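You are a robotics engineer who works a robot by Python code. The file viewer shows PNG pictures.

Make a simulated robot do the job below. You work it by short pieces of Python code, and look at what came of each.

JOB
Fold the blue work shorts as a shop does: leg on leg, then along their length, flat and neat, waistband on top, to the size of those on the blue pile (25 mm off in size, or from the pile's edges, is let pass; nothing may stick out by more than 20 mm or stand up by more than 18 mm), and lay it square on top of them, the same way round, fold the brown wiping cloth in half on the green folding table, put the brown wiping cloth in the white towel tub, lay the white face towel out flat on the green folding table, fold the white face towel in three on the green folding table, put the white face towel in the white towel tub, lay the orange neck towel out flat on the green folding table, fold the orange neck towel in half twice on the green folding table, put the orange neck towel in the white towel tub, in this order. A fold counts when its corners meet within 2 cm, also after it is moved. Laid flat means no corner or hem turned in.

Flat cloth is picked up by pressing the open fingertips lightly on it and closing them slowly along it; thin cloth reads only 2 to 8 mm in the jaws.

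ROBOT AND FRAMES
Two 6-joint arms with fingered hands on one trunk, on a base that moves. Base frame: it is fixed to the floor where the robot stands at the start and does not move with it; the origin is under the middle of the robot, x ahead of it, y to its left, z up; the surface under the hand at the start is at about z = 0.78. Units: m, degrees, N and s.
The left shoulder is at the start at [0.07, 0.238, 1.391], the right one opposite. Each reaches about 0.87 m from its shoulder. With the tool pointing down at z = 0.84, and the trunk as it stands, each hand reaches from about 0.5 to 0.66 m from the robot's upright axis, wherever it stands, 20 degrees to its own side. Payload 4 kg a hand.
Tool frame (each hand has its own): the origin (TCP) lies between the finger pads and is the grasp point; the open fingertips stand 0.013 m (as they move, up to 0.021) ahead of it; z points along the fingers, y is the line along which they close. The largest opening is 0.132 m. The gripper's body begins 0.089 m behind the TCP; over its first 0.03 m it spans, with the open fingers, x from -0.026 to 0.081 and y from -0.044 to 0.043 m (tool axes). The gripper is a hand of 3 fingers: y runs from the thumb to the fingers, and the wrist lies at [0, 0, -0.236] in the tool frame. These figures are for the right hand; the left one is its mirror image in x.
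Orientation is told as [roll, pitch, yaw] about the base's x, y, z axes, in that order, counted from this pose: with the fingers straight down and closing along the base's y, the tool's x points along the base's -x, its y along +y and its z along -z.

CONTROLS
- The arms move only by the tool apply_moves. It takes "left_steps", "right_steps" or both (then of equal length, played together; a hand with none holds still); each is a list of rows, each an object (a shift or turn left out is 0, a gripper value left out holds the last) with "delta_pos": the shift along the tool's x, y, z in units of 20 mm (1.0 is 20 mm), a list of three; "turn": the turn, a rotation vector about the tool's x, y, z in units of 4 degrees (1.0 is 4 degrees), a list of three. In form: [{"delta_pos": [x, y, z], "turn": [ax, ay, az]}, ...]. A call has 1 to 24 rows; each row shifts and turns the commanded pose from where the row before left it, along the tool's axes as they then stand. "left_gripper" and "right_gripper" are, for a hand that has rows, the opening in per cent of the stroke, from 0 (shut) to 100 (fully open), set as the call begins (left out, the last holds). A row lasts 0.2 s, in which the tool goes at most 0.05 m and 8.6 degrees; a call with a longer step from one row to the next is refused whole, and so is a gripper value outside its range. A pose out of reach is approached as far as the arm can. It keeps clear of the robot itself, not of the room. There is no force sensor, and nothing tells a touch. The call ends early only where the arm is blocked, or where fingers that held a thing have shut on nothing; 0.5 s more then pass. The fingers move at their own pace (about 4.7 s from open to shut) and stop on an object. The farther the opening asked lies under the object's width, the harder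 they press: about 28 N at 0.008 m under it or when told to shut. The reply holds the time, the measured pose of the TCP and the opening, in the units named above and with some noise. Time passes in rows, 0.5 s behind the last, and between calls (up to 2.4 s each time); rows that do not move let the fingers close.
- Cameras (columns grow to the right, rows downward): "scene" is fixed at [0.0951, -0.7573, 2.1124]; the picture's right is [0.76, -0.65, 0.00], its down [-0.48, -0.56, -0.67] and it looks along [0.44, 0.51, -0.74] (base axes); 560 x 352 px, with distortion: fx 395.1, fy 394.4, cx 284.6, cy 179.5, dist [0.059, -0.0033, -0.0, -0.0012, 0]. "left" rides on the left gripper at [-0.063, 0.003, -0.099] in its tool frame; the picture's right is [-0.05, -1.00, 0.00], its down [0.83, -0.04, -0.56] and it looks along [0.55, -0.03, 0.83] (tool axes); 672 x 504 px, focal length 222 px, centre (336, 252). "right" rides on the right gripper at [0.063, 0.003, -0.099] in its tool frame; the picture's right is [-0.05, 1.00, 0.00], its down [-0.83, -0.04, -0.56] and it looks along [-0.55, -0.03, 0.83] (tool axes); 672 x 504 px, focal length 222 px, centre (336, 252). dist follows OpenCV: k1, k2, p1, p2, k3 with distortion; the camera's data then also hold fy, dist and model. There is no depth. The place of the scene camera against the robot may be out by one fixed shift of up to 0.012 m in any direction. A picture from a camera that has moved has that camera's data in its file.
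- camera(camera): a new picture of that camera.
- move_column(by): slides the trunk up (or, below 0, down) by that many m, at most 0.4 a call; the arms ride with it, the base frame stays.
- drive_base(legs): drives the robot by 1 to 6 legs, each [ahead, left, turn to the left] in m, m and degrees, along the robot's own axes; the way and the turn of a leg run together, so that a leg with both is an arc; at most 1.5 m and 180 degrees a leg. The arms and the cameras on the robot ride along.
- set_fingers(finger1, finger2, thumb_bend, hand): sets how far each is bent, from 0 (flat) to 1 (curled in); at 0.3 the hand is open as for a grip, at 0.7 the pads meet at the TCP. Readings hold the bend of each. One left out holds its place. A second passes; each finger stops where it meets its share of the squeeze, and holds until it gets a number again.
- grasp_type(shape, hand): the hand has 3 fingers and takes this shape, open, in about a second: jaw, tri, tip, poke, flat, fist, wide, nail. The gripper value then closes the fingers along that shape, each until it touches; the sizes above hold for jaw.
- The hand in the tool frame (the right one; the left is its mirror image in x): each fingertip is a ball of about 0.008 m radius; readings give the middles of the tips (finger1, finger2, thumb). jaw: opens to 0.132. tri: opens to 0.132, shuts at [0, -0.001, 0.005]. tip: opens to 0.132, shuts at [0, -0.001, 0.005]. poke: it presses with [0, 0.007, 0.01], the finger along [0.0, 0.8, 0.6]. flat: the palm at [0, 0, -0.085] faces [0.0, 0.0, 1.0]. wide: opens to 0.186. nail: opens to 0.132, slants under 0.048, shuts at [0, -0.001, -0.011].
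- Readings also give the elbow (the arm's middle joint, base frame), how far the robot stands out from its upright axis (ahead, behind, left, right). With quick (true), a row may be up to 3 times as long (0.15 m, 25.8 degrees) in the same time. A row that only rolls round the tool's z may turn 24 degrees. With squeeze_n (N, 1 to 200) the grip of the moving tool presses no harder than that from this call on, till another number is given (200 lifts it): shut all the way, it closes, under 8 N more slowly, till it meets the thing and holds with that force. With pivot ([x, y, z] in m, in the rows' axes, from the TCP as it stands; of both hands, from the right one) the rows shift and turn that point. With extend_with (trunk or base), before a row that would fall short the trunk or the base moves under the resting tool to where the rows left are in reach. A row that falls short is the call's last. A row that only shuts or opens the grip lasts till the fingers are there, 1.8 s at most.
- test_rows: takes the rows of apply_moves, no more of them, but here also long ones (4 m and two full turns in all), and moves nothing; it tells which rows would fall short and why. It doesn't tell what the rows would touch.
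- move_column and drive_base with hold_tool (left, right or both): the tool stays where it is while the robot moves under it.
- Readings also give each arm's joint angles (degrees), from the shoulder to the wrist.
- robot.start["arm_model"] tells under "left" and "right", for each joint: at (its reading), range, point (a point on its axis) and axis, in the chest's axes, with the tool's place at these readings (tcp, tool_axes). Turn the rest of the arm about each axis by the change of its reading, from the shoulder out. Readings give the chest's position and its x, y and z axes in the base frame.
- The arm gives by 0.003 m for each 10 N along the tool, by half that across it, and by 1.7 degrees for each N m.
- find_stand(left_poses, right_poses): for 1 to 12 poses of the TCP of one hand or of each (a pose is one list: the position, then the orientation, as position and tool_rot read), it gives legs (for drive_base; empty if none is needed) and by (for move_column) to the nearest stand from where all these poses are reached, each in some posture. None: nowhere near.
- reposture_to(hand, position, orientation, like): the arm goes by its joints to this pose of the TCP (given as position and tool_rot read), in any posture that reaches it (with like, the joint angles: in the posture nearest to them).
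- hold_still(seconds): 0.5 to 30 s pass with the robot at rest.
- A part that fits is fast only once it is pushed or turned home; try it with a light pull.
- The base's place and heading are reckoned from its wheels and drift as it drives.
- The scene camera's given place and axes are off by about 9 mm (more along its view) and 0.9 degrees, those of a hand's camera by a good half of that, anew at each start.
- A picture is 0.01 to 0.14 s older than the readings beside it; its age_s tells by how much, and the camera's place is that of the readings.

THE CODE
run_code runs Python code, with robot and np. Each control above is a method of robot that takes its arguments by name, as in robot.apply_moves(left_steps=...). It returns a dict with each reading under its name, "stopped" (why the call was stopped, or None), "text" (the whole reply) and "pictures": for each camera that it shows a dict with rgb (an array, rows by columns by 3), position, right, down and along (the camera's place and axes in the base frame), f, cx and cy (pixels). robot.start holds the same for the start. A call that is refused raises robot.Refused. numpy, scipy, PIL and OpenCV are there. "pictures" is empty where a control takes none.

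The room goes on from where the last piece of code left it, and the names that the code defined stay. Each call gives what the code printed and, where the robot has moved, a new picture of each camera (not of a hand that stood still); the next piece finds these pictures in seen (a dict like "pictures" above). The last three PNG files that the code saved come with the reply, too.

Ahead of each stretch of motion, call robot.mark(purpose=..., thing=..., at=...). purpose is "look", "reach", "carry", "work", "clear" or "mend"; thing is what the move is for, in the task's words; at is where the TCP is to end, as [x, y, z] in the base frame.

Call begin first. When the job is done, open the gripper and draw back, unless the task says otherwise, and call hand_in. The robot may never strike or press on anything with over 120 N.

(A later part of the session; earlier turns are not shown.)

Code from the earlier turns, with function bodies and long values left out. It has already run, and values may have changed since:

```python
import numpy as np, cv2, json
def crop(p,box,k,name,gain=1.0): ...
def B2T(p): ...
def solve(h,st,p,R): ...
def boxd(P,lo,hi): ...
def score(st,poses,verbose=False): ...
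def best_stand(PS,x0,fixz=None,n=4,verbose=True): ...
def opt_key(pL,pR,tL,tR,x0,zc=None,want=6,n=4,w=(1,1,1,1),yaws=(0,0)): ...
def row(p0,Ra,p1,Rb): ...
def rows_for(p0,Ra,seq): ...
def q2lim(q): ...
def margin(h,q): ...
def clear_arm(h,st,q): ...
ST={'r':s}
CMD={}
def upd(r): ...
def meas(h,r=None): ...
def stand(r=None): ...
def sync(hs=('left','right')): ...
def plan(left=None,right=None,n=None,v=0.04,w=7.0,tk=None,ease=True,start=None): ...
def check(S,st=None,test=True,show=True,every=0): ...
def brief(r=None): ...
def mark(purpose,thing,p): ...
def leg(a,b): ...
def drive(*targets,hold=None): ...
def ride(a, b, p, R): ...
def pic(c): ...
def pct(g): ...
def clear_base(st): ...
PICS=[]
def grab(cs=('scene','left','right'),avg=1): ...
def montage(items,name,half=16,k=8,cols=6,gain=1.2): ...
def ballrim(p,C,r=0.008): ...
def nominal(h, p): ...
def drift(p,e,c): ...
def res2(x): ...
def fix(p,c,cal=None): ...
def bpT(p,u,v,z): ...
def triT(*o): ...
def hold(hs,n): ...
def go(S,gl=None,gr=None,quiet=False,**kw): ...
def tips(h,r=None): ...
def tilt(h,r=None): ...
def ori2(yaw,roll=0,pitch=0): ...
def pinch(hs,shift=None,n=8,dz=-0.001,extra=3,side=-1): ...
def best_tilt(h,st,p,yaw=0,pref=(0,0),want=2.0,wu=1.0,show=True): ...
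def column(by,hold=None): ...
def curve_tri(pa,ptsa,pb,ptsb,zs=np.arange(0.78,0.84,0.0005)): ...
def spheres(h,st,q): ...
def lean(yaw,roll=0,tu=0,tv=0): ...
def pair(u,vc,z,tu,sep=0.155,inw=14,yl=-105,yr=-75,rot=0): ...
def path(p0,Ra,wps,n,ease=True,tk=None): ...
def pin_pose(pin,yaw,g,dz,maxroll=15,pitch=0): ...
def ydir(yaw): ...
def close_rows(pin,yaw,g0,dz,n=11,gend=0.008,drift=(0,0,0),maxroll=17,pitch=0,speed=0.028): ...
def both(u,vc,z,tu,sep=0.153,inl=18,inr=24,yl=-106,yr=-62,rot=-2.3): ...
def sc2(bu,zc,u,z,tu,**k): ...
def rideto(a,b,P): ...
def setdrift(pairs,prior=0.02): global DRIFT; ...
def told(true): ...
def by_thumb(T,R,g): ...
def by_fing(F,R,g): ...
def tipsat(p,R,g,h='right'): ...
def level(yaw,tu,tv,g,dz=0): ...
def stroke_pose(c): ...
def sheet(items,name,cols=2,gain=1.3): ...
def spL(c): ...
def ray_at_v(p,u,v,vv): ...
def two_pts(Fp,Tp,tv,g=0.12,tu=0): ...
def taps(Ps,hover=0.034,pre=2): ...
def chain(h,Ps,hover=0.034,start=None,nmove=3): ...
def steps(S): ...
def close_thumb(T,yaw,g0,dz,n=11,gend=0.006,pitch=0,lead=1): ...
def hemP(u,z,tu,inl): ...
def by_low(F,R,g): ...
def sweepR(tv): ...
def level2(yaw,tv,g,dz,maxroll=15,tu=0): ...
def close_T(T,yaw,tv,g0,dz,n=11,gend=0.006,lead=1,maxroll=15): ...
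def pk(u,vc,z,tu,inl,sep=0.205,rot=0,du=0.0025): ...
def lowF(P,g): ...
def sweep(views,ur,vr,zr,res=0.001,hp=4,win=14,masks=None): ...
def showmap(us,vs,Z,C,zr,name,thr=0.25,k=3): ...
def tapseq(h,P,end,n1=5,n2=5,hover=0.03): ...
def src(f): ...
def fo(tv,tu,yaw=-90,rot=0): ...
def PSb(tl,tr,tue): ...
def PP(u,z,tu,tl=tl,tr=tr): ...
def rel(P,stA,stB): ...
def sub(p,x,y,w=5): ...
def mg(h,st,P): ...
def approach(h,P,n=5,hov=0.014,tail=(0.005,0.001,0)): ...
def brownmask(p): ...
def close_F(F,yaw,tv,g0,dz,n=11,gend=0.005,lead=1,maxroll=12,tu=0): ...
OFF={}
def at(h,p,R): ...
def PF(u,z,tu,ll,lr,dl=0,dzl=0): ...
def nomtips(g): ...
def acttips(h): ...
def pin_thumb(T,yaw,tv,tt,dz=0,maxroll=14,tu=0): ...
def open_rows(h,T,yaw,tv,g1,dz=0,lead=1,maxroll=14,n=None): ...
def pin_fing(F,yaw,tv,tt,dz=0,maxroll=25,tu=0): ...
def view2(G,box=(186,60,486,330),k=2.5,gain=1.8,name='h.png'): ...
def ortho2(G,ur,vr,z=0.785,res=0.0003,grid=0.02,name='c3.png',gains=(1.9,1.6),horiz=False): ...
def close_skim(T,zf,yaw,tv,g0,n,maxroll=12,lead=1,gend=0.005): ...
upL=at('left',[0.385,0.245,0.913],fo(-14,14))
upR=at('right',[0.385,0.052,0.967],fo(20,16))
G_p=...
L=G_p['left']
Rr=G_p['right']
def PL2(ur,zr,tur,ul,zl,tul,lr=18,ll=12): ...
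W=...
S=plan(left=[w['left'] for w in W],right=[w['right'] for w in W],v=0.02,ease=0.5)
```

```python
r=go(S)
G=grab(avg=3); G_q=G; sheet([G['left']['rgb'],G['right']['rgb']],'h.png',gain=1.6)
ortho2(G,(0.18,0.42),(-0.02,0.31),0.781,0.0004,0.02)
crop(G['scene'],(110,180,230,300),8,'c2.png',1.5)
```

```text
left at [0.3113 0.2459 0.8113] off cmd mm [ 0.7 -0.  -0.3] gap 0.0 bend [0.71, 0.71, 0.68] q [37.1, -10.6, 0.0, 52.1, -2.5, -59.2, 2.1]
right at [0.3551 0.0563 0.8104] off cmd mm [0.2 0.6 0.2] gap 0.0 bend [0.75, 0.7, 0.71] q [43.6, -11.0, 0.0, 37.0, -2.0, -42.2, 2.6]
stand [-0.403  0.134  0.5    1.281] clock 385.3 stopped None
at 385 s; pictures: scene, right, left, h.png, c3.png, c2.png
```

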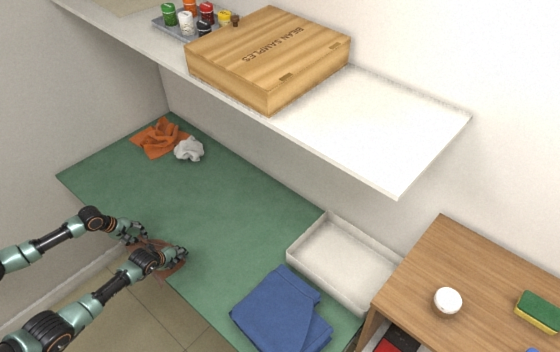

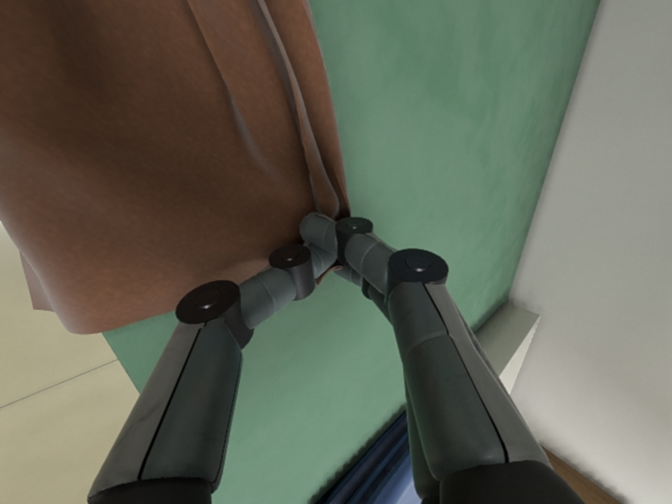

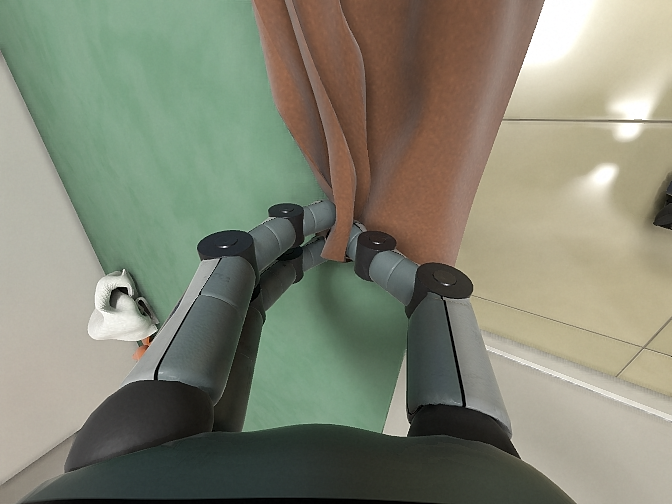

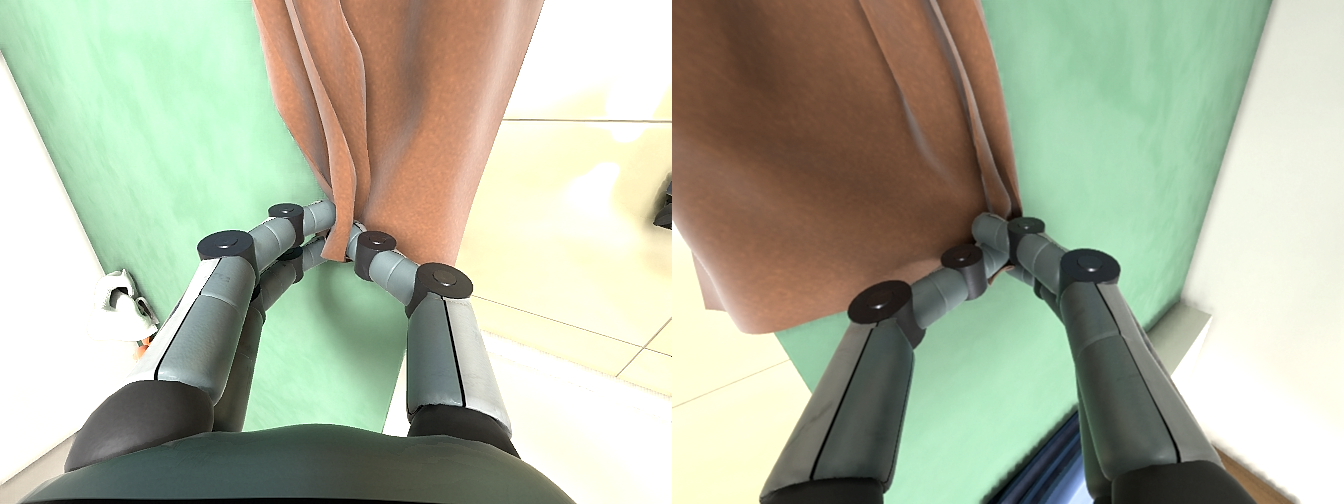

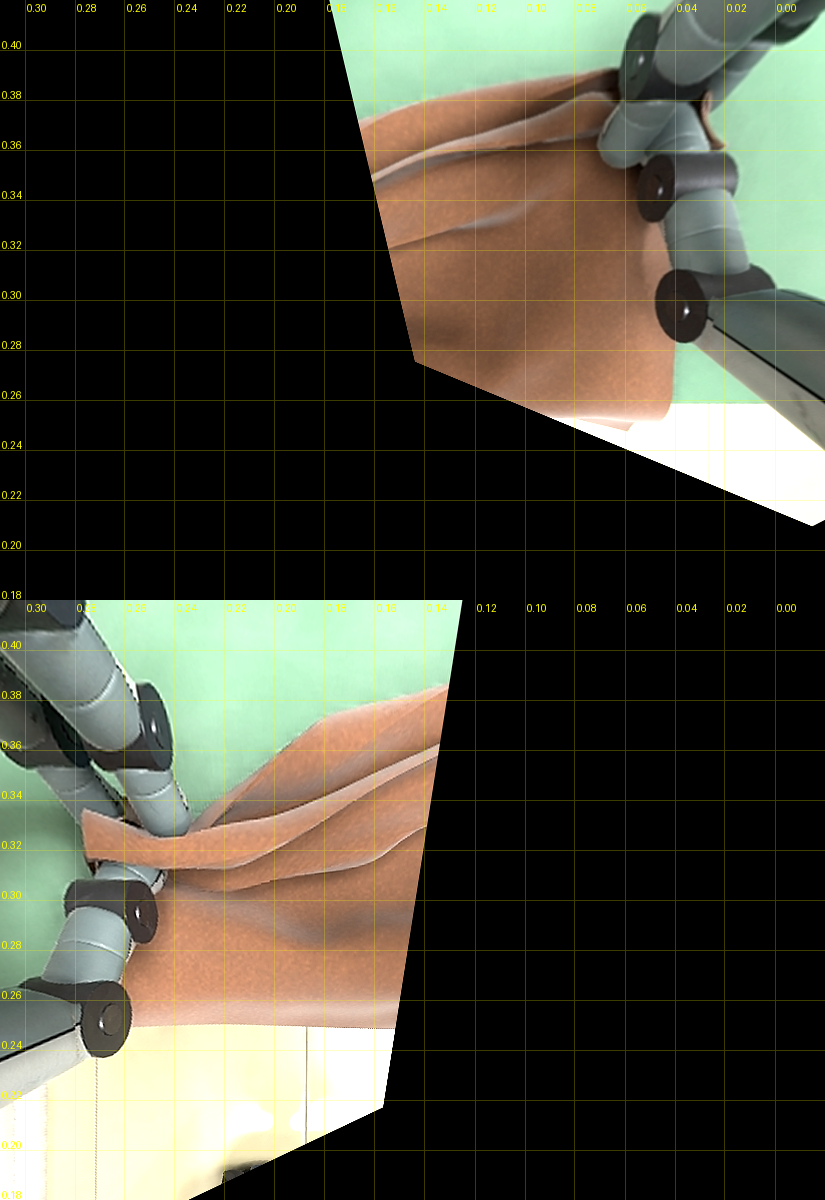

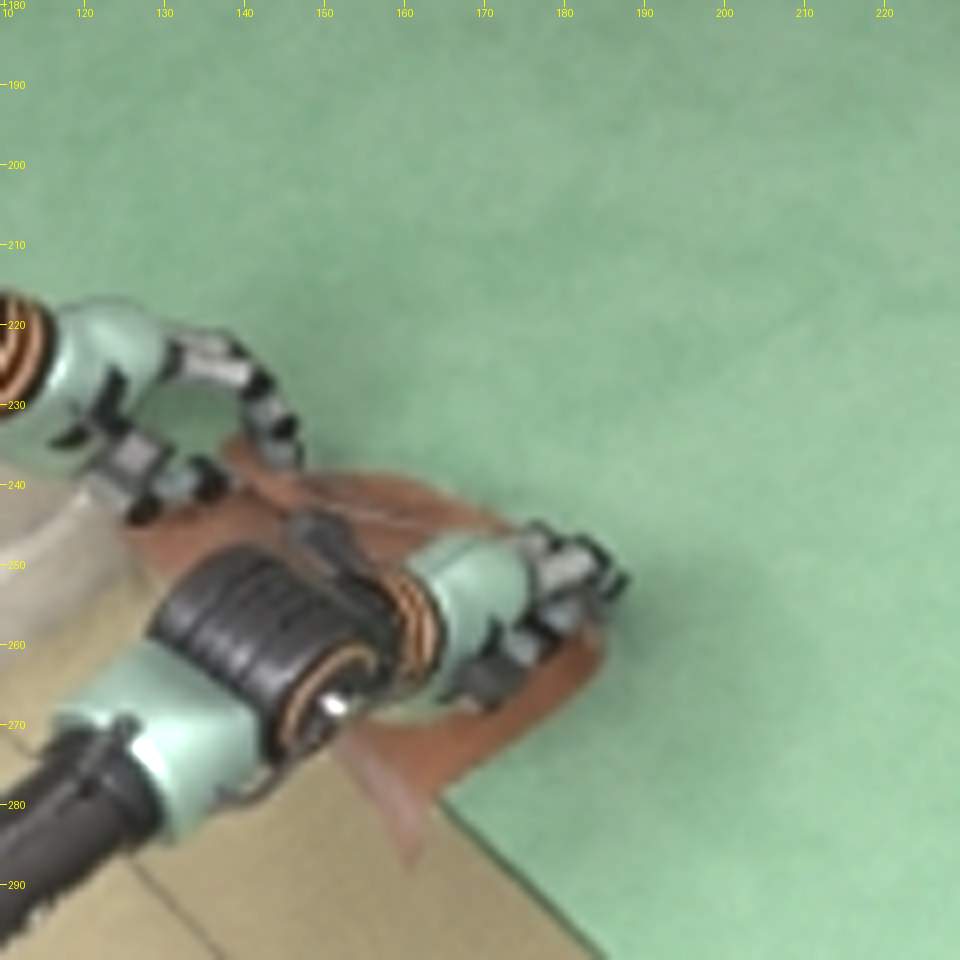

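```python
print('right corner',triT((G_q['right'],33,308),(G_q['scene'],161,287.5)))
for z in (0.76,0.75,0.74): print(z,bpT(G_q['right'],33,308,z).round(4))
c=[]
for i,(t,o) in enumerate(PICS):
    for k,p in o.items():
        if k=='scene': continue
        q=B2T(p['position'])
        if q[0]<0.23: c.append((round((0.256-q[0])/(q[2]-0.77),2),i,k,q.round(2).tolist()))
c.sort(reverse=True); print(c[:8])
ims=[PICS[i][1][k]['rgb'] for _,i,k,_ in c[:4]]
sheet(ims,'h.png',gain=1.4)
```

```text
right corner (array([0.229 , 0.0406, 0.7322]), array([0.0015, 0.0015]))
0.76 [0.239  0.0517 0.76  ]
0.75 [0.2349 0.0479 0.75  ]
0.74 [0.2308 0.0442 0.74  ]
[(np.float64(1.49), 19, 'right', [-0.06, -0.15, 0.98]), (np.float64(0.2), 113, 'right', [0.19, 0.08, 1.08]), (np.float64(0.2), 113, 'left', [0.2, 0.21, 1.03]), (np.float64(0.12), 40, 'right', [0.2, -0.41, 1.19]), (np.float64(0.12), 39, 'right', [0.2, -0.37, 1.19]), (np.float64(0.12), 38, 'right', [0.21, -0.37, 1.18]), (np.float64(0.08), 40, 'left', [0.22, -0.29, 1.19]), (np.float64(0.08), 39, 'left', [0.22, -0.25, 1.19])]
at 385 s; pictures: h.png
```

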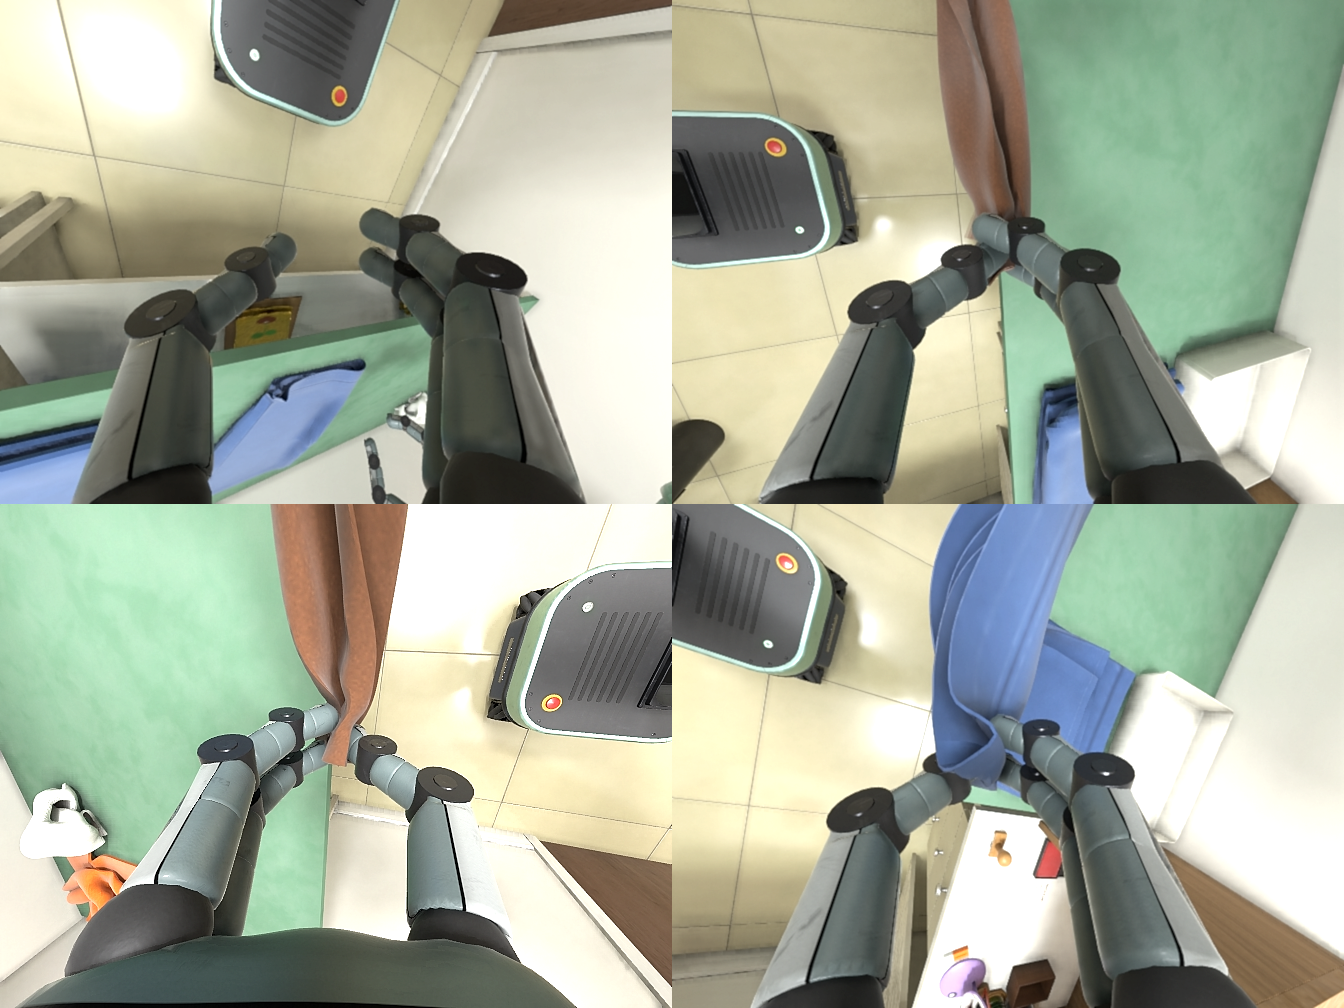

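```python
p=fix(PICS[19][1]['right'],'right')
crop(p,(0,300,420,430),3,'c1.png',1.6)
def ray_at_u(p,x,y,uu):
    a=bpT(p,x,y,0.78);b=bpT(p,x,y,0.70); t=(uu-a[0])/(b[0]-a[0]); return (a+t*(b-a)).round(4)
im=p['rgb'].astype(int)
for x in (20,60,230,300,370):
    col=im[300:430,x]; gmask=(col[:,1]>col[:,0]+8)&(col[:,1]>col[:,2]+3); y0=300+np.argmax(gmask&np.roll(gmask,-2)&np.roll(gmask,-4))
    d=np.diff(col[:,1].astype(float)); y1=y0+3+np.argmax(d[y0-300+3:y0-300+30])
    top=bpT(p,x,y1+0.5,0.7805); print(x,y0,y1,top.round(4),ray_at_u(p,x,y0-0.5,top[0]))
```

```text
20 386 406 [ 0.2583 -0.3085  0.7805] [ 0.2583 -0.3181  0.7572]
60 379 398 [ 0.2586 -0.2821  0.7805] [ 0.2586 -0.2903  0.757 ]
230 349 363 [ 0.2579 -0.1229  0.7805] [ 0.2579 -0.1219  0.757 ]
300 337 348 [ 0.2558 -0.0218  0.7805] [ 0.2558 -0.0155  0.7587]
370 324 334 [0.2562 0.1184 0.7805] [0.2562 0.1335 0.7566]
at 385 s; pictures: c1.png
```

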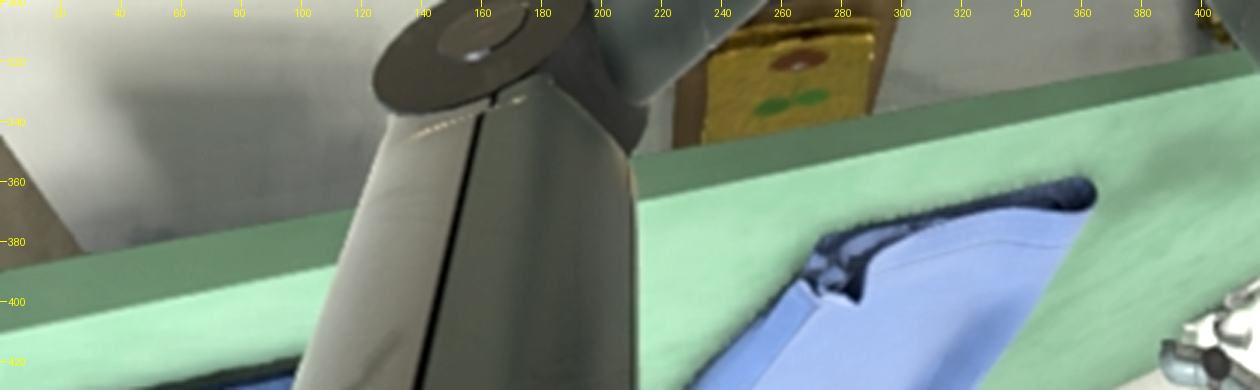

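```python
E=0.257
OFF0=np.array([0,-0.0005,0.0045])
def PT(u,z,tu,ln,vl=0.243,vr=0.053): return {'left':(np.array([u,vl,z]),fo(-ln,tu)),'right':(np.array([u,vr,z]),fo(ln,tu))}
for ln in (8,15):
  for zc in (1.05,1.15):
    for bu in (-0.46,-0.50):
        st=np.array([bu,0.134,0.5,zc])
        out=[]
        for a in [(0.215,0.765,70),(0.272,0.765,70),(0.25,0.785,68),(0.235,1.01,50),(0.37,0.88,65),(0.28,0.80,55)]:
            P=PT(*a,ln); m=[mg(h,st,P[h]) for h in P]
            out.append(None if None in m else (min(m[0][0][0],m[1][0][0]),min(m[0][0][1],m[1][0][1]),round(solve('right',st,*P['right'])[4])))
        print(ln,zc,bu,out)
```

```text
8 1.05 -0.46 [(-15.0, 43.0, -41), (-9.0, 56.0, -38), (-12.0, 48.0, -45), (-3.0, 49.0, -99), (3.0, 52.0, -50), (-5.0, 58.0, -63)]
8 1.05 -0.5 [(-11.0, 52.0, -39), (-4.0, 62.0, -35), (-7.0, 59.0, -43), (2.0, 59.0, -94), (7.0, 35.0, -42), (-0.0, 60.0, -59)]
8 1.15 -0.46 [(-9.0, 57.0, -24), (-6.0, 58.0, -21), (-8.0, 62.0, -29), (-8.0, 45.0, -88), (3.0, 43.0, -36), (-4.0, 62.0, -48)]
8 1.15 -0.5 [(-7.0, 62.0, -22), (-1.0, 45.0, -17), (-5.0, 57.0, -26), (-2.0, 56.0, -84), (8.0, 21.0, -27), (0.0, 49.0, -43)]
15 1.05 -0.46 [(-9.0, 43.0, -44), (-5.0, 57.0, -40), (-7.0, 49.0, -48), (2.0, 48.0, -100), (7.0, 52.0, -51), (-1.0, 58.0, -64)]
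15 1.05 -0.5 [(-6.0, 52.0, -42), (-0.0, 62.0, -36), (-2.0, 59.0, -44), (6.0, 59.0, -94), (11.0, 34.0, -42), (4.0, 60.0, -59)]
15 1.15 -0.46 [(-5.0, 58.0, -28), (-2.0, 58.0, -24), (-4.0, 62.0, -32), (-2.0, 45.0, -89), (6.0, 43.0, -37), (-0.0, 62.0, -49)]
15 1.15 -0.5 [(-3.0, 62.0, -25), (2.0, 45.0, -19), (-1.0, 57.0, -28), (2.0, 56.0, -84), (11.0, 21.0, -27), (4.0, 49.0, -44)]
at 385 s; pictures: none, as the robot has not moved
```

```python
w=PL2(0.372,0.803,41,0.316,0.803,32,14,13)
S=plan(left=[w['left']],right=[w['right']],n=3)
print(steps(S)); ok=check(S)
st=stand()+[0,0,0,-0.13]
up=PL2(0.365,0.85,46,0.345,0.85,42,16,16)
print([mg(h,st,up[h]) for h in up],[mg(h,stand(),up[h]) for h in up])
if ok:
    mark('mend','brown wiping cloth',w['right'][0])
    go(S,quiet=True)
    S={h:[CMD[h]]*4 for h in ('left','right')}
    for h in S: S[h]+=path(*CMD[h],[(CMD[h][0]+[-0.004,0,0.025],CMD[h][1]),up[h]],7,True,None)
    mark('clear','brown wiping cloth',up['right'][0])
    go(S,gl=pct(0.06),gr=pct(0.06))
    G=grab(avg=3); sheet([G['left']['rgb'],G['right']['rgb']],'h.png',gain=1.6)
```

```text
{'left': (np.float64(0.003), np.float64(2.4)), 'right': (np.float64(0.006), np.float64(2.2))}
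rows 3 tight: {'left j2': (5.373, 0), 'right j2': (6.815, 0), 'right j3': (9.814, 2)}
every row is in reach
[([7.0, 59.0, 44.0], 0.152), ([4.0, 56.0, 51.0], 0.14)] [([8.0, 41.0, 64.0], 0.152), ([6.0, 36.0, 73.0], 0.14)]
left at [0.3444 0.2457 0.8546] off cmd mm [-0.  -0.8 -0.9] gap 0.0605 bend [0.52, 0.52, 0.52] q [35.7, -7.4, 0.0, 56.9, 11.4, -51.5, -8.3]
right at [0.3595 0.056  0.8519] off cmd mm [0.2 0.7 0.1] gap 0.0595 bend [0.52, 0.52, 0.52] q [36.5, -9.5, 0.0, 52.6, 9.1, -43.3, -7.8]
stand [-0.403  0.134  0.5    1.281] clock 392.0 stopped None
at 392 s; pictures: scene, right, left, h.png
```

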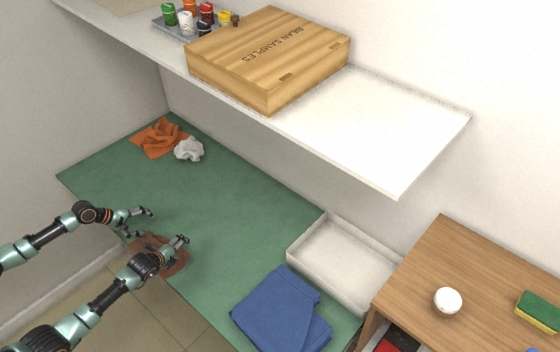

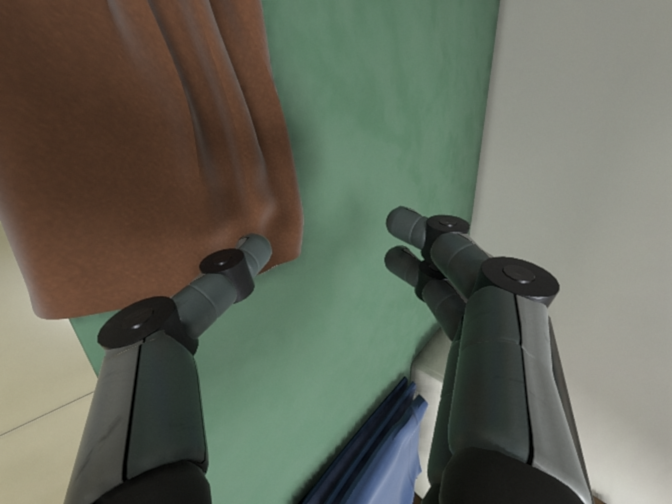

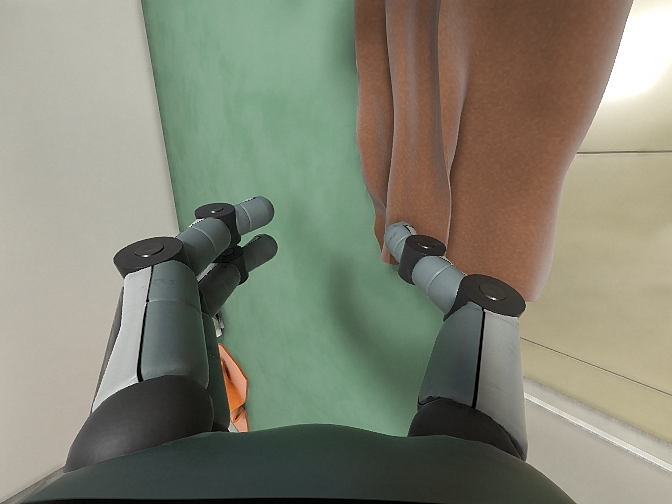

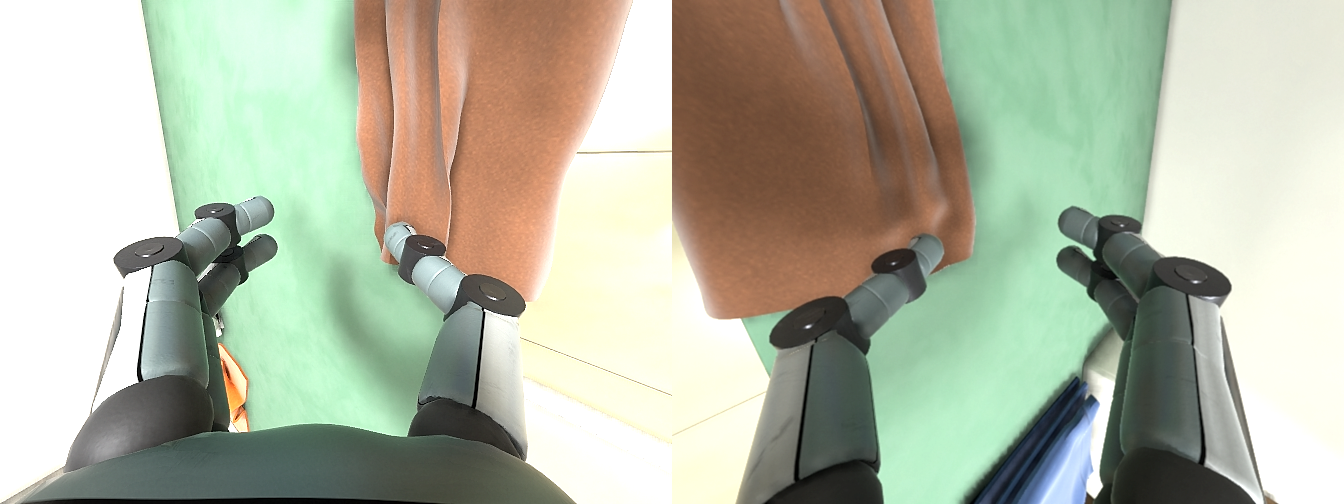

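```python
mark('reach','brown wiping cloth',[0.225,0.055,0.77])
st=stand(); drive([st[0]-0.12,st[1],st[2]])
column(-0.13,hold='both')
pre=PT(0.222,0.772,66,20,0.243,0.056)
S=plan(left=[pre['left']],right=[pre['right']],v=0.025,w=5)
print(steps(S)); print(tipsat(*pre['right'],0.06).round(3))
if check(S,every=3):
    go(S)
    G=grab(avg=4); G_r=G; sheet([G['left']['rgb'],G['right']['rgb']],'h.png',gain=1.6)
```

```text
legs [[-0.12, 0.001, 0.0]] took 1.8
left at [0.2257 0.2441 0.8547] off cmd mm [0. 0. 0.] gap 0.0605 bend [0.52, 0.52, 0.52] q [35.7, -7.4, 0.0, 56.9, 11.5, -51.2, -8.4]
right at [0.2405 0.0542 0.8515] off cmd mm [0. 0. 0.] gap 0.0595 bend [0.52, 0.52, 0.52] q [36.6, -9.5, 0.0, 52.2, 9.2, -43.2, -7.9]
stand [-0.522  0.134  0.4    1.281] clock 393.8 stopped None
left at [0.2256 0.244  0.8555] off cmd mm [0. 0. 0.] gap 0.0605 bend [0.52, 0.52, 0.52] q [39.4, -8.9, 0.0, 74.1, 7.9, -71.6, -3.2]
right at [0.2404 0.054  0.8524] off cmd mm [0. 0. 0.] gap 0.0595 bend [0.52, 0.52, 0.52] q [38.9, -11.3, 0.0, 71.7, 4.8, -64.5, -3.1]
stand [-0.522  0.134  0.4    1.153] clock 396.3 stopped None
{'left': (np.float64(0.016), np.float64(4.7)), 'right': (np.float64(0.016), np.float64(3.9))}
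[[0.238 0.069 0.806]
 [0.245 0.046 0.803]
 [0.21  0.057 0.735]]
0 left [0.225 0.244 0.849] [ 38.  -8.  73.   9. -68.  -5.]
0 right [0.239 0.054 0.846] [ 38. -11.  71.   5. -61.  -4.]
3 left [0.223 0.243 0.806] [ 28.  -7.  74.  16. -49. -15.]
3 right [0.229 0.055 0.804] [ 28. -11.  72.  12. -45. -14.]
6 left [0.222 0.243 0.772] [ 24.  -6.  69.  30. -32. -31.]
6 right [0.222 0.056 0.772] [ 24.  -9.  68.  25. -31. -28.]
rows 7 tight: {'left j2': (4.612, 5), 'right j2': (1.451, 5)}
every row is in reach
left at [0.2219 0.2434 0.7714] off cmd mm [-0.1  0.4 -0.6] gap 0.0605 bend [0.52, 0.52, 0.52] q [23.5, -6.7, 0.0, 70.0, 29.4, -32.1, -30.4]
right at [0.2215 0.0556 0.7709] off cmd mm [-0.5 -0.4 -1.1] gap 0.0595 bend [0.52, 0.52, 0.52] q [23.2, -9.3, 0.0, 69.9, 25.3, -31.2, -28.2]
stand [-0.523  0.134  0.4    1.153] clock 398.0 stopped None
at 398 s; pictures: scene, right, left, h.png
```

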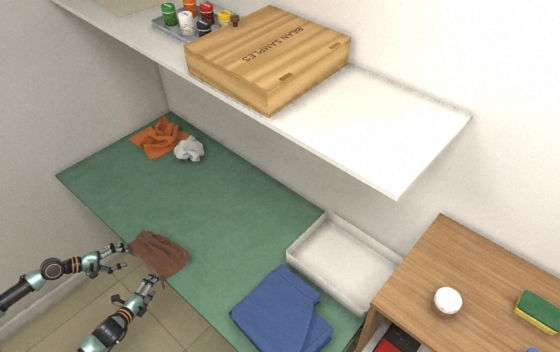

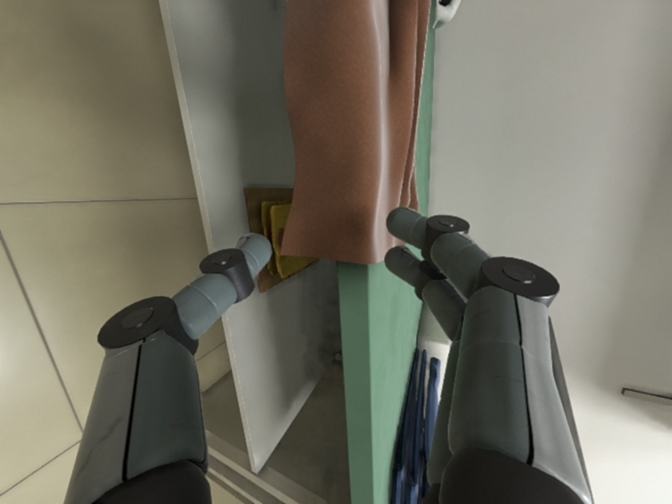

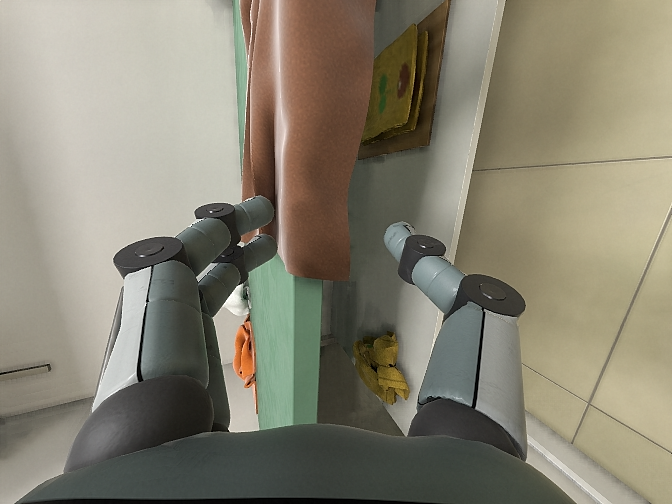

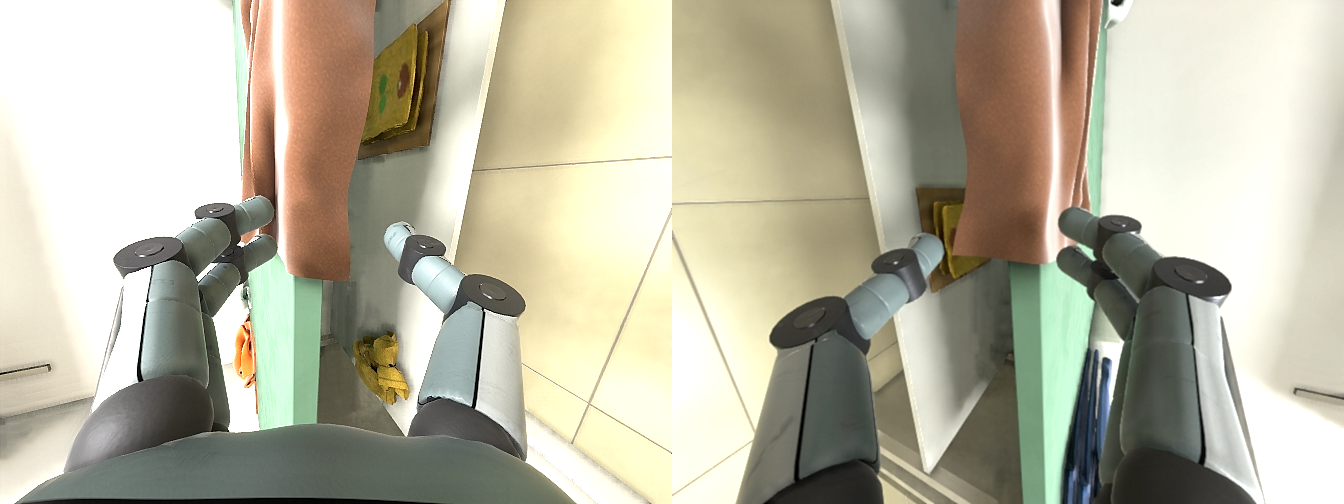

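```python
L=G_r['left'];Rr=G_r['right']
print(B2T(L['position']).round(4),B2T(Rr['position']).round(4))
for uu in (0.23,0.24,0.25):
    print(uu,'L corner',ray_at_u(L,349.5,280,uu),'L hem',ray_at_u(L,347,225,uu),ray_at_u(L,352,180,uu),'R corner',ray_at_u(Rr,281,253,uu),'R hem',ray_at_u(Rr,290,215,uu),ray_at_u(Rr,294,170,uu))
print('side at table edge L',ray_at_u(L,293,276,0.255),'R',ray_at_u(Rr,372,264,0.255))
for p,a,b in ((L,(294.5,320),(321.5,320)),(L,(294,400),(318.5,400)),(Rr,(368,300),(339.5,300)),(Rr,(371,400),(346,400))):
    print('face',bpT(p,*a,0.7805).round(4),ray_at_u(p,*a,0.257),ray_at_u(p,*b,0.257))
crop(G_r['scene'],(105,215,205,305),10,'c2.png',1.5)
view2(G_r,(226,140,426,320),k=3.5,gain=1.5)
```

```text
[0.1148 0.2209 0.8189] [0.1227 0.0824 0.8217]
0.23 L corner [0.23   0.2727 0.7527] L hem [0.23   0.2376 0.757 ] [0.23   0.2123 0.7556] R corner [0.23   0.0508 0.7303] R hem [0.23   0.0743 0.7405] [0.23   0.0986 0.7465]
0.24 L corner [0.24   0.2772 0.7469] L hem [0.24   0.2391 0.7516] [0.24   0.2115 0.7501] R corner [0.24   0.0478 0.7218] R hem [0.24   0.0735 0.7329] [0.24   0.1001 0.7395]
0.25 L corner [0.25   0.2817 0.7412] L hem [0.25   0.2405 0.7462] [0.25   0.2108 0.7446] R corner [0.25   0.0449 0.7133] R hem [0.25   0.0728 0.7253] [0.25   0.1016 0.7325]
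side at table edge L [0.255  0.2756 0.7826] R [0.255  0.0398 0.7818]
face [0.2583 0.3115 0.7805] [0.257  0.3107 0.7809] [0.257  0.3152 0.7596]
face [0.2587 0.3852 0.7805] [0.257  0.3833 0.7809] [0.257  0.3925 0.7595]
face [0.2485 0.0175 0.7805] [0.257  0.0131 0.7777] [0.257  0.0098 0.756 ]
face [ 0.2485 -0.0614  0.7805] [ 0.257  -0.0712  0.7777] [ 0.257  -0.08    0.7562]
at 398 s; pictures: c2.png, h.png
```

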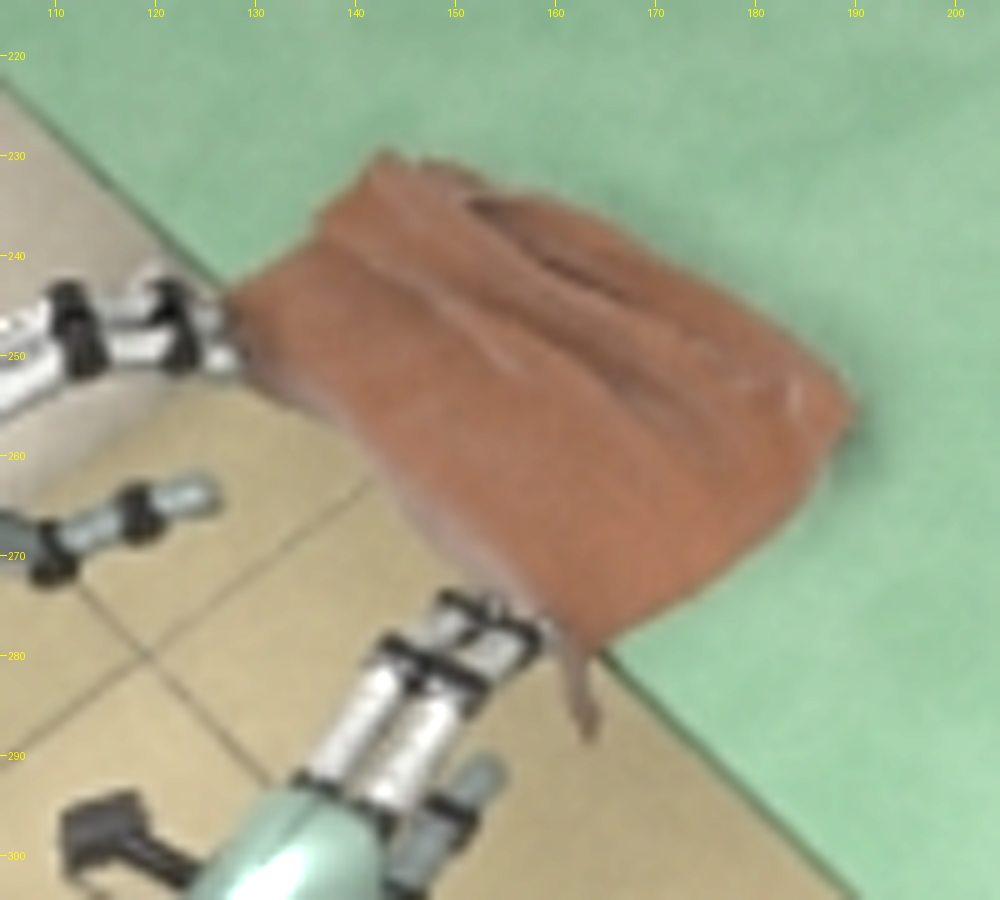

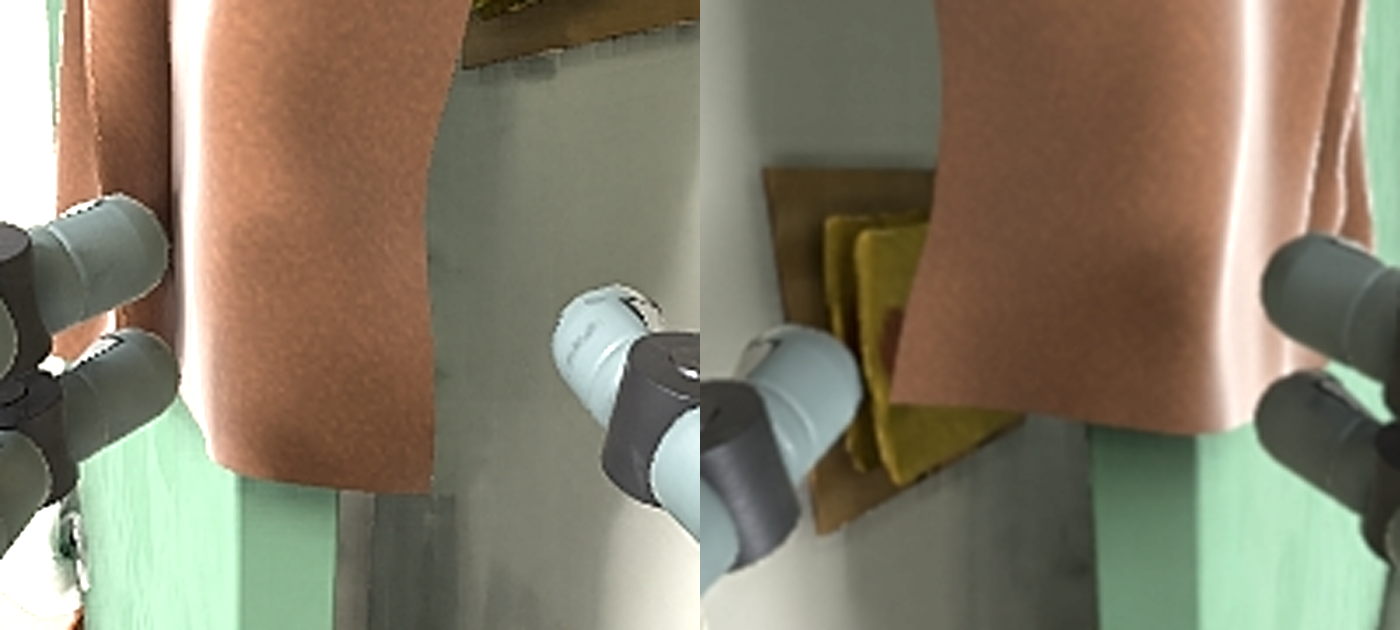

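```python
RL=fo(-20,66); RR=fo(20,66)
vL,vR=0.256,0.064
gL,gR=0.062,0.076
def th(u,v,z,R,g): return by_thumb([u,v,z],R,g)
inL=[th(0.222,vL,0.732,RL,gL),th(0.250,vL,0.733,RL,gL),th(0.259,vL,0.738,RL,gL)]
inR=[th(0.214,vR,0.719,RR,gR),th(0.245,vR,0.719,RR,gR),th(0.258,vR,0.726,RR,gR)]
S=plan(left=inL,right=inR,n=8)
print(steps(S)); print([tipsat(*P,gR)[:2].round(3).tolist() for P in inR]); ok=check(S)
def scoop_rows(v,R,g0,z0,n=15,E=0.2575):
    gs=[0.076,0.060,0.049,0.038,0.026,0.015,0.004]
    us=np.array([0.0005,0.0015,-0.0045,-0.0125,-0.0175,-0.0195,-0.0195])+E; zs=[min(z0,0.74),0.742,0.745,0.751,0.760,0.769,0.775]
    return [th(np.interp(-g,-np.array(gs),us),v,np.interp(-g,-np.array(gs),zs),R,g) for g in [max(0.004,g0-0.0056*(i+0.5)) for i in range(n)]]
S2={'left':scoop_rows(vL,RL,gL,0.738),'right':scoop_rows(vR,RR,gR,0.726)}
print([round(tipsat(*P,max(0.004,gR-0.0056*(i+0.5)))[:2,2].min(),3) for i,P in enumerate(S2['right'])]); check(S2,st=stand())
```

```text
{'left': (np.float64(0.01), np.float64(0.0)), 'right': (np.float64(0.011), np.float64(0.0))}
[[[0.249, 0.076, 0.804], [0.256, 0.053, 0.801]], [[0.28, 0.076, 0.804], [0.287, 0.053, 0.801]], [[0.293, 0.076, 0.811], [0.3, 0.053, 0.808]]]
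rows 8 tight: {'left j2': (5.405, 0), 'right j2': (1.524, 0)}
every row is in reach
[np.float64(0.808), np.float64(0.809), np.float64(0.809), np.float64(0.807), np.float64(0.803), np.float64(0.801), np.float64(0.799), np.float64(0.798), np.float64(0.797), np.float64(0.796), np.float64(0.795), np.float64(0.794), np.float64(0.792), np.float64(0.791), np.float64(0.791)]
rows 15 tight: {'left j2': (7.725, 14), 'right j2': (2.284, 13)}
at 398 s; pictures: scene
```

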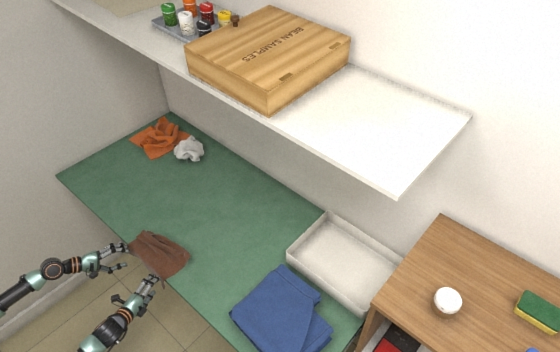

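```python
mark('reach','brown wiping cloth',inR[-1][0])
go(S,gl=pct(gL),gr=pct(gR)); print(tips('left'),tips('right'))
G=grab(('left','right'),avg=2); view2(G,(186,110,486,330),k=2.4,gain=1.5)
```

```text
left at [0.2715 0.2575 0.7748] off cmd mm [-0.1  0.1 -0.8] gap 0.0618 bend [0.51, 0.51, 0.51] q [34.6, -4.2, 0.0, 53.6, 37.6, -27.8, -36.8]
right at [0.2729 0.0628 0.7692] off cmd mm [-0.5  0.2 -0.8] gap 0.0762 bend [0.47, 0.47, 0.48] q [35.5, -8.5, 0.0, 50.4, 31.6, -24.1, -33.4]
stand [-0.522  0.134  0.4    1.153] clock 400.1 stopped None
[[0.2878 0.2445 0.8102]
 [0.2951 0.2666 0.8066]
 [0.2584 0.2565 0.7362]] [[0.2922 0.0751 0.8111]
 [0.2997 0.0533 0.8082]
 [0.2583 0.0644 0.7236]]
at 400 s; pictures: scene, right, left, h.png
```

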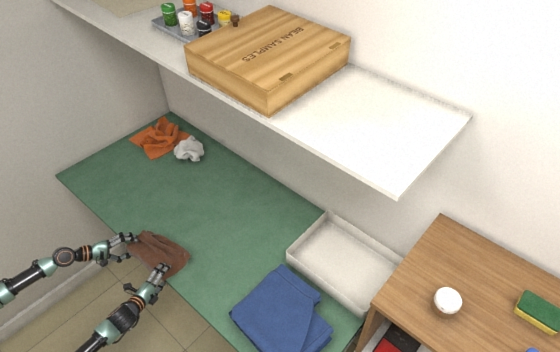

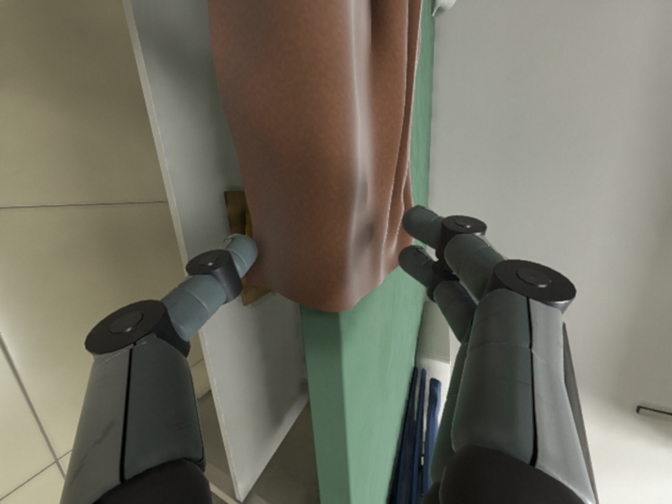

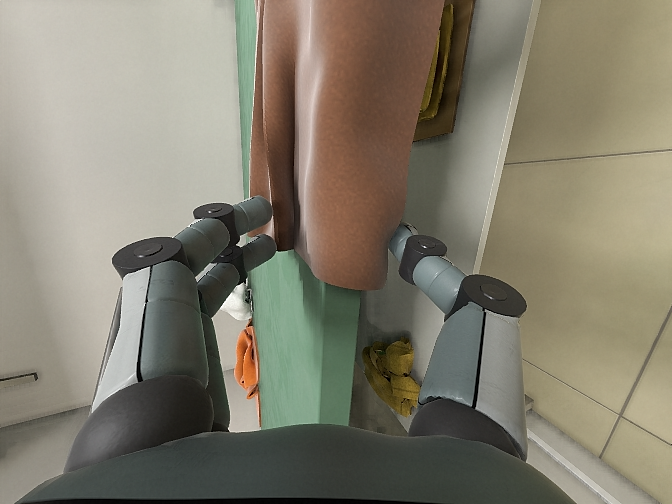

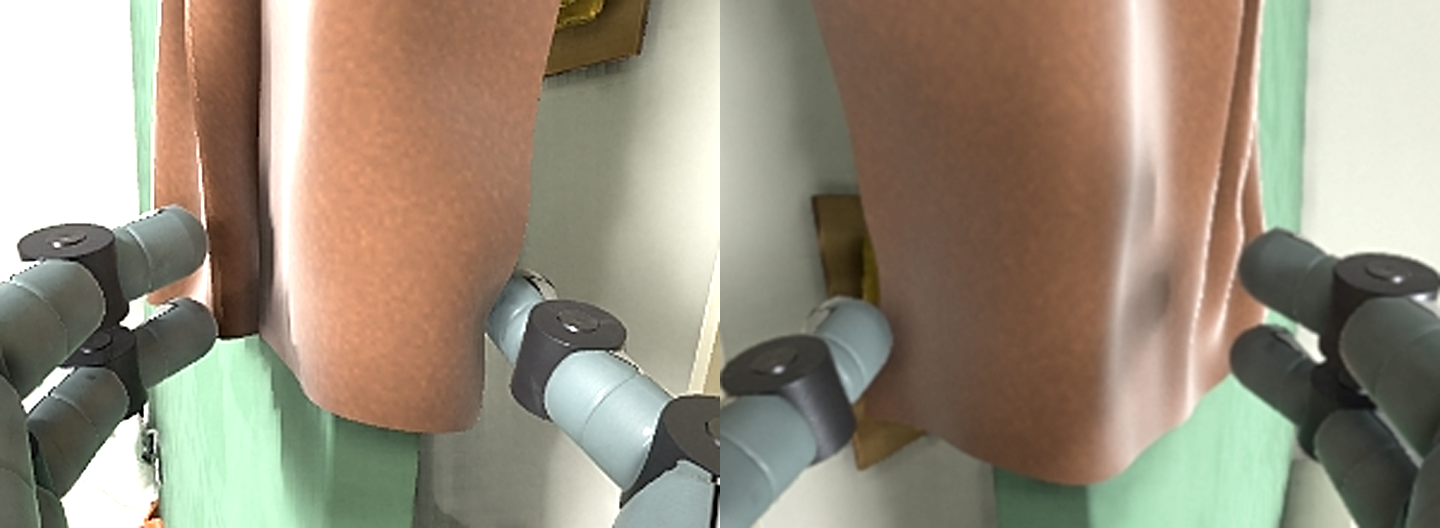

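```python
G_s=grab(avg=5); L=G_s['left'];Rr=G_s['right']
crop(L,(340,180,460,310),7,'c1.png',1.6); crop(Rr,(200,180,320,320),7,'c2.png',1.9)
for uu in (0.24,0.25,0.26,0.27):
    print(uu,'L corner',ray_at_u(L,384,289,uu),'L hem',ray_at_u(L,391,243,uu),ray_at_u(L,407,185,uu),'| R corner',ray_at_u(Rr,243,280,uu),'R hem',ray_at_u(Rr,252,228,uu),ray_at_u(Rr,235,150,uu))
print(B2T(L['position']).round(4),B2T(Rr['position']).round(4))
for p,a,b in ((L,(323,330),(358,330)),(Rr,(341,340),(304,340))): print('face',ray_at_u(p,*a,0.257),ray_at_u(p,*b,0.257))
```

```text
0.24 L corner [0.24   0.2756 0.7603] L hem [0.24   0.2541 0.7593] [0.24   0.2294 0.7544] | R corner [0.24   0.0567 0.7407] R hem [0.24   0.08   0.7509] [0.24   0.1094 0.7482]
0.25 L corner [0.25   0.281  0.7521] L hem [0.25   0.2566 0.751 ] [0.25   0.2287 0.7454] | R corner [0.25   0.0517 0.7286] R hem [0.25   0.0785 0.7403] [0.25   0.1124 0.7373]
0.26 L corner [0.26   0.2863 0.7439] L hem [0.26   0.2591 0.7426] [0.26   0.228  0.7364] | R corner [0.26   0.0467 0.7165] R hem [0.26   0.0771 0.7298] [0.26   0.1154 0.7264]
0.27 L corner [0.27   0.2917 0.7357] L hem [0.27   0.2616 0.7343] [0.27   0.2272 0.7274] | R corner [0.27   0.0417 0.7045] R hem [0.27   0.0756 0.7193] [0.27   0.1184 0.7155]
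[0.1645 0.2351 0.8223] [0.1742 0.0896 0.8201]
face [0.257  0.3023 0.7826] [0.257  0.3074 0.7613]
face [0.257  0.0243 0.779 ] [0.257  0.019  0.7576]
at 400 s; pictures: c1.png, c2.png
```

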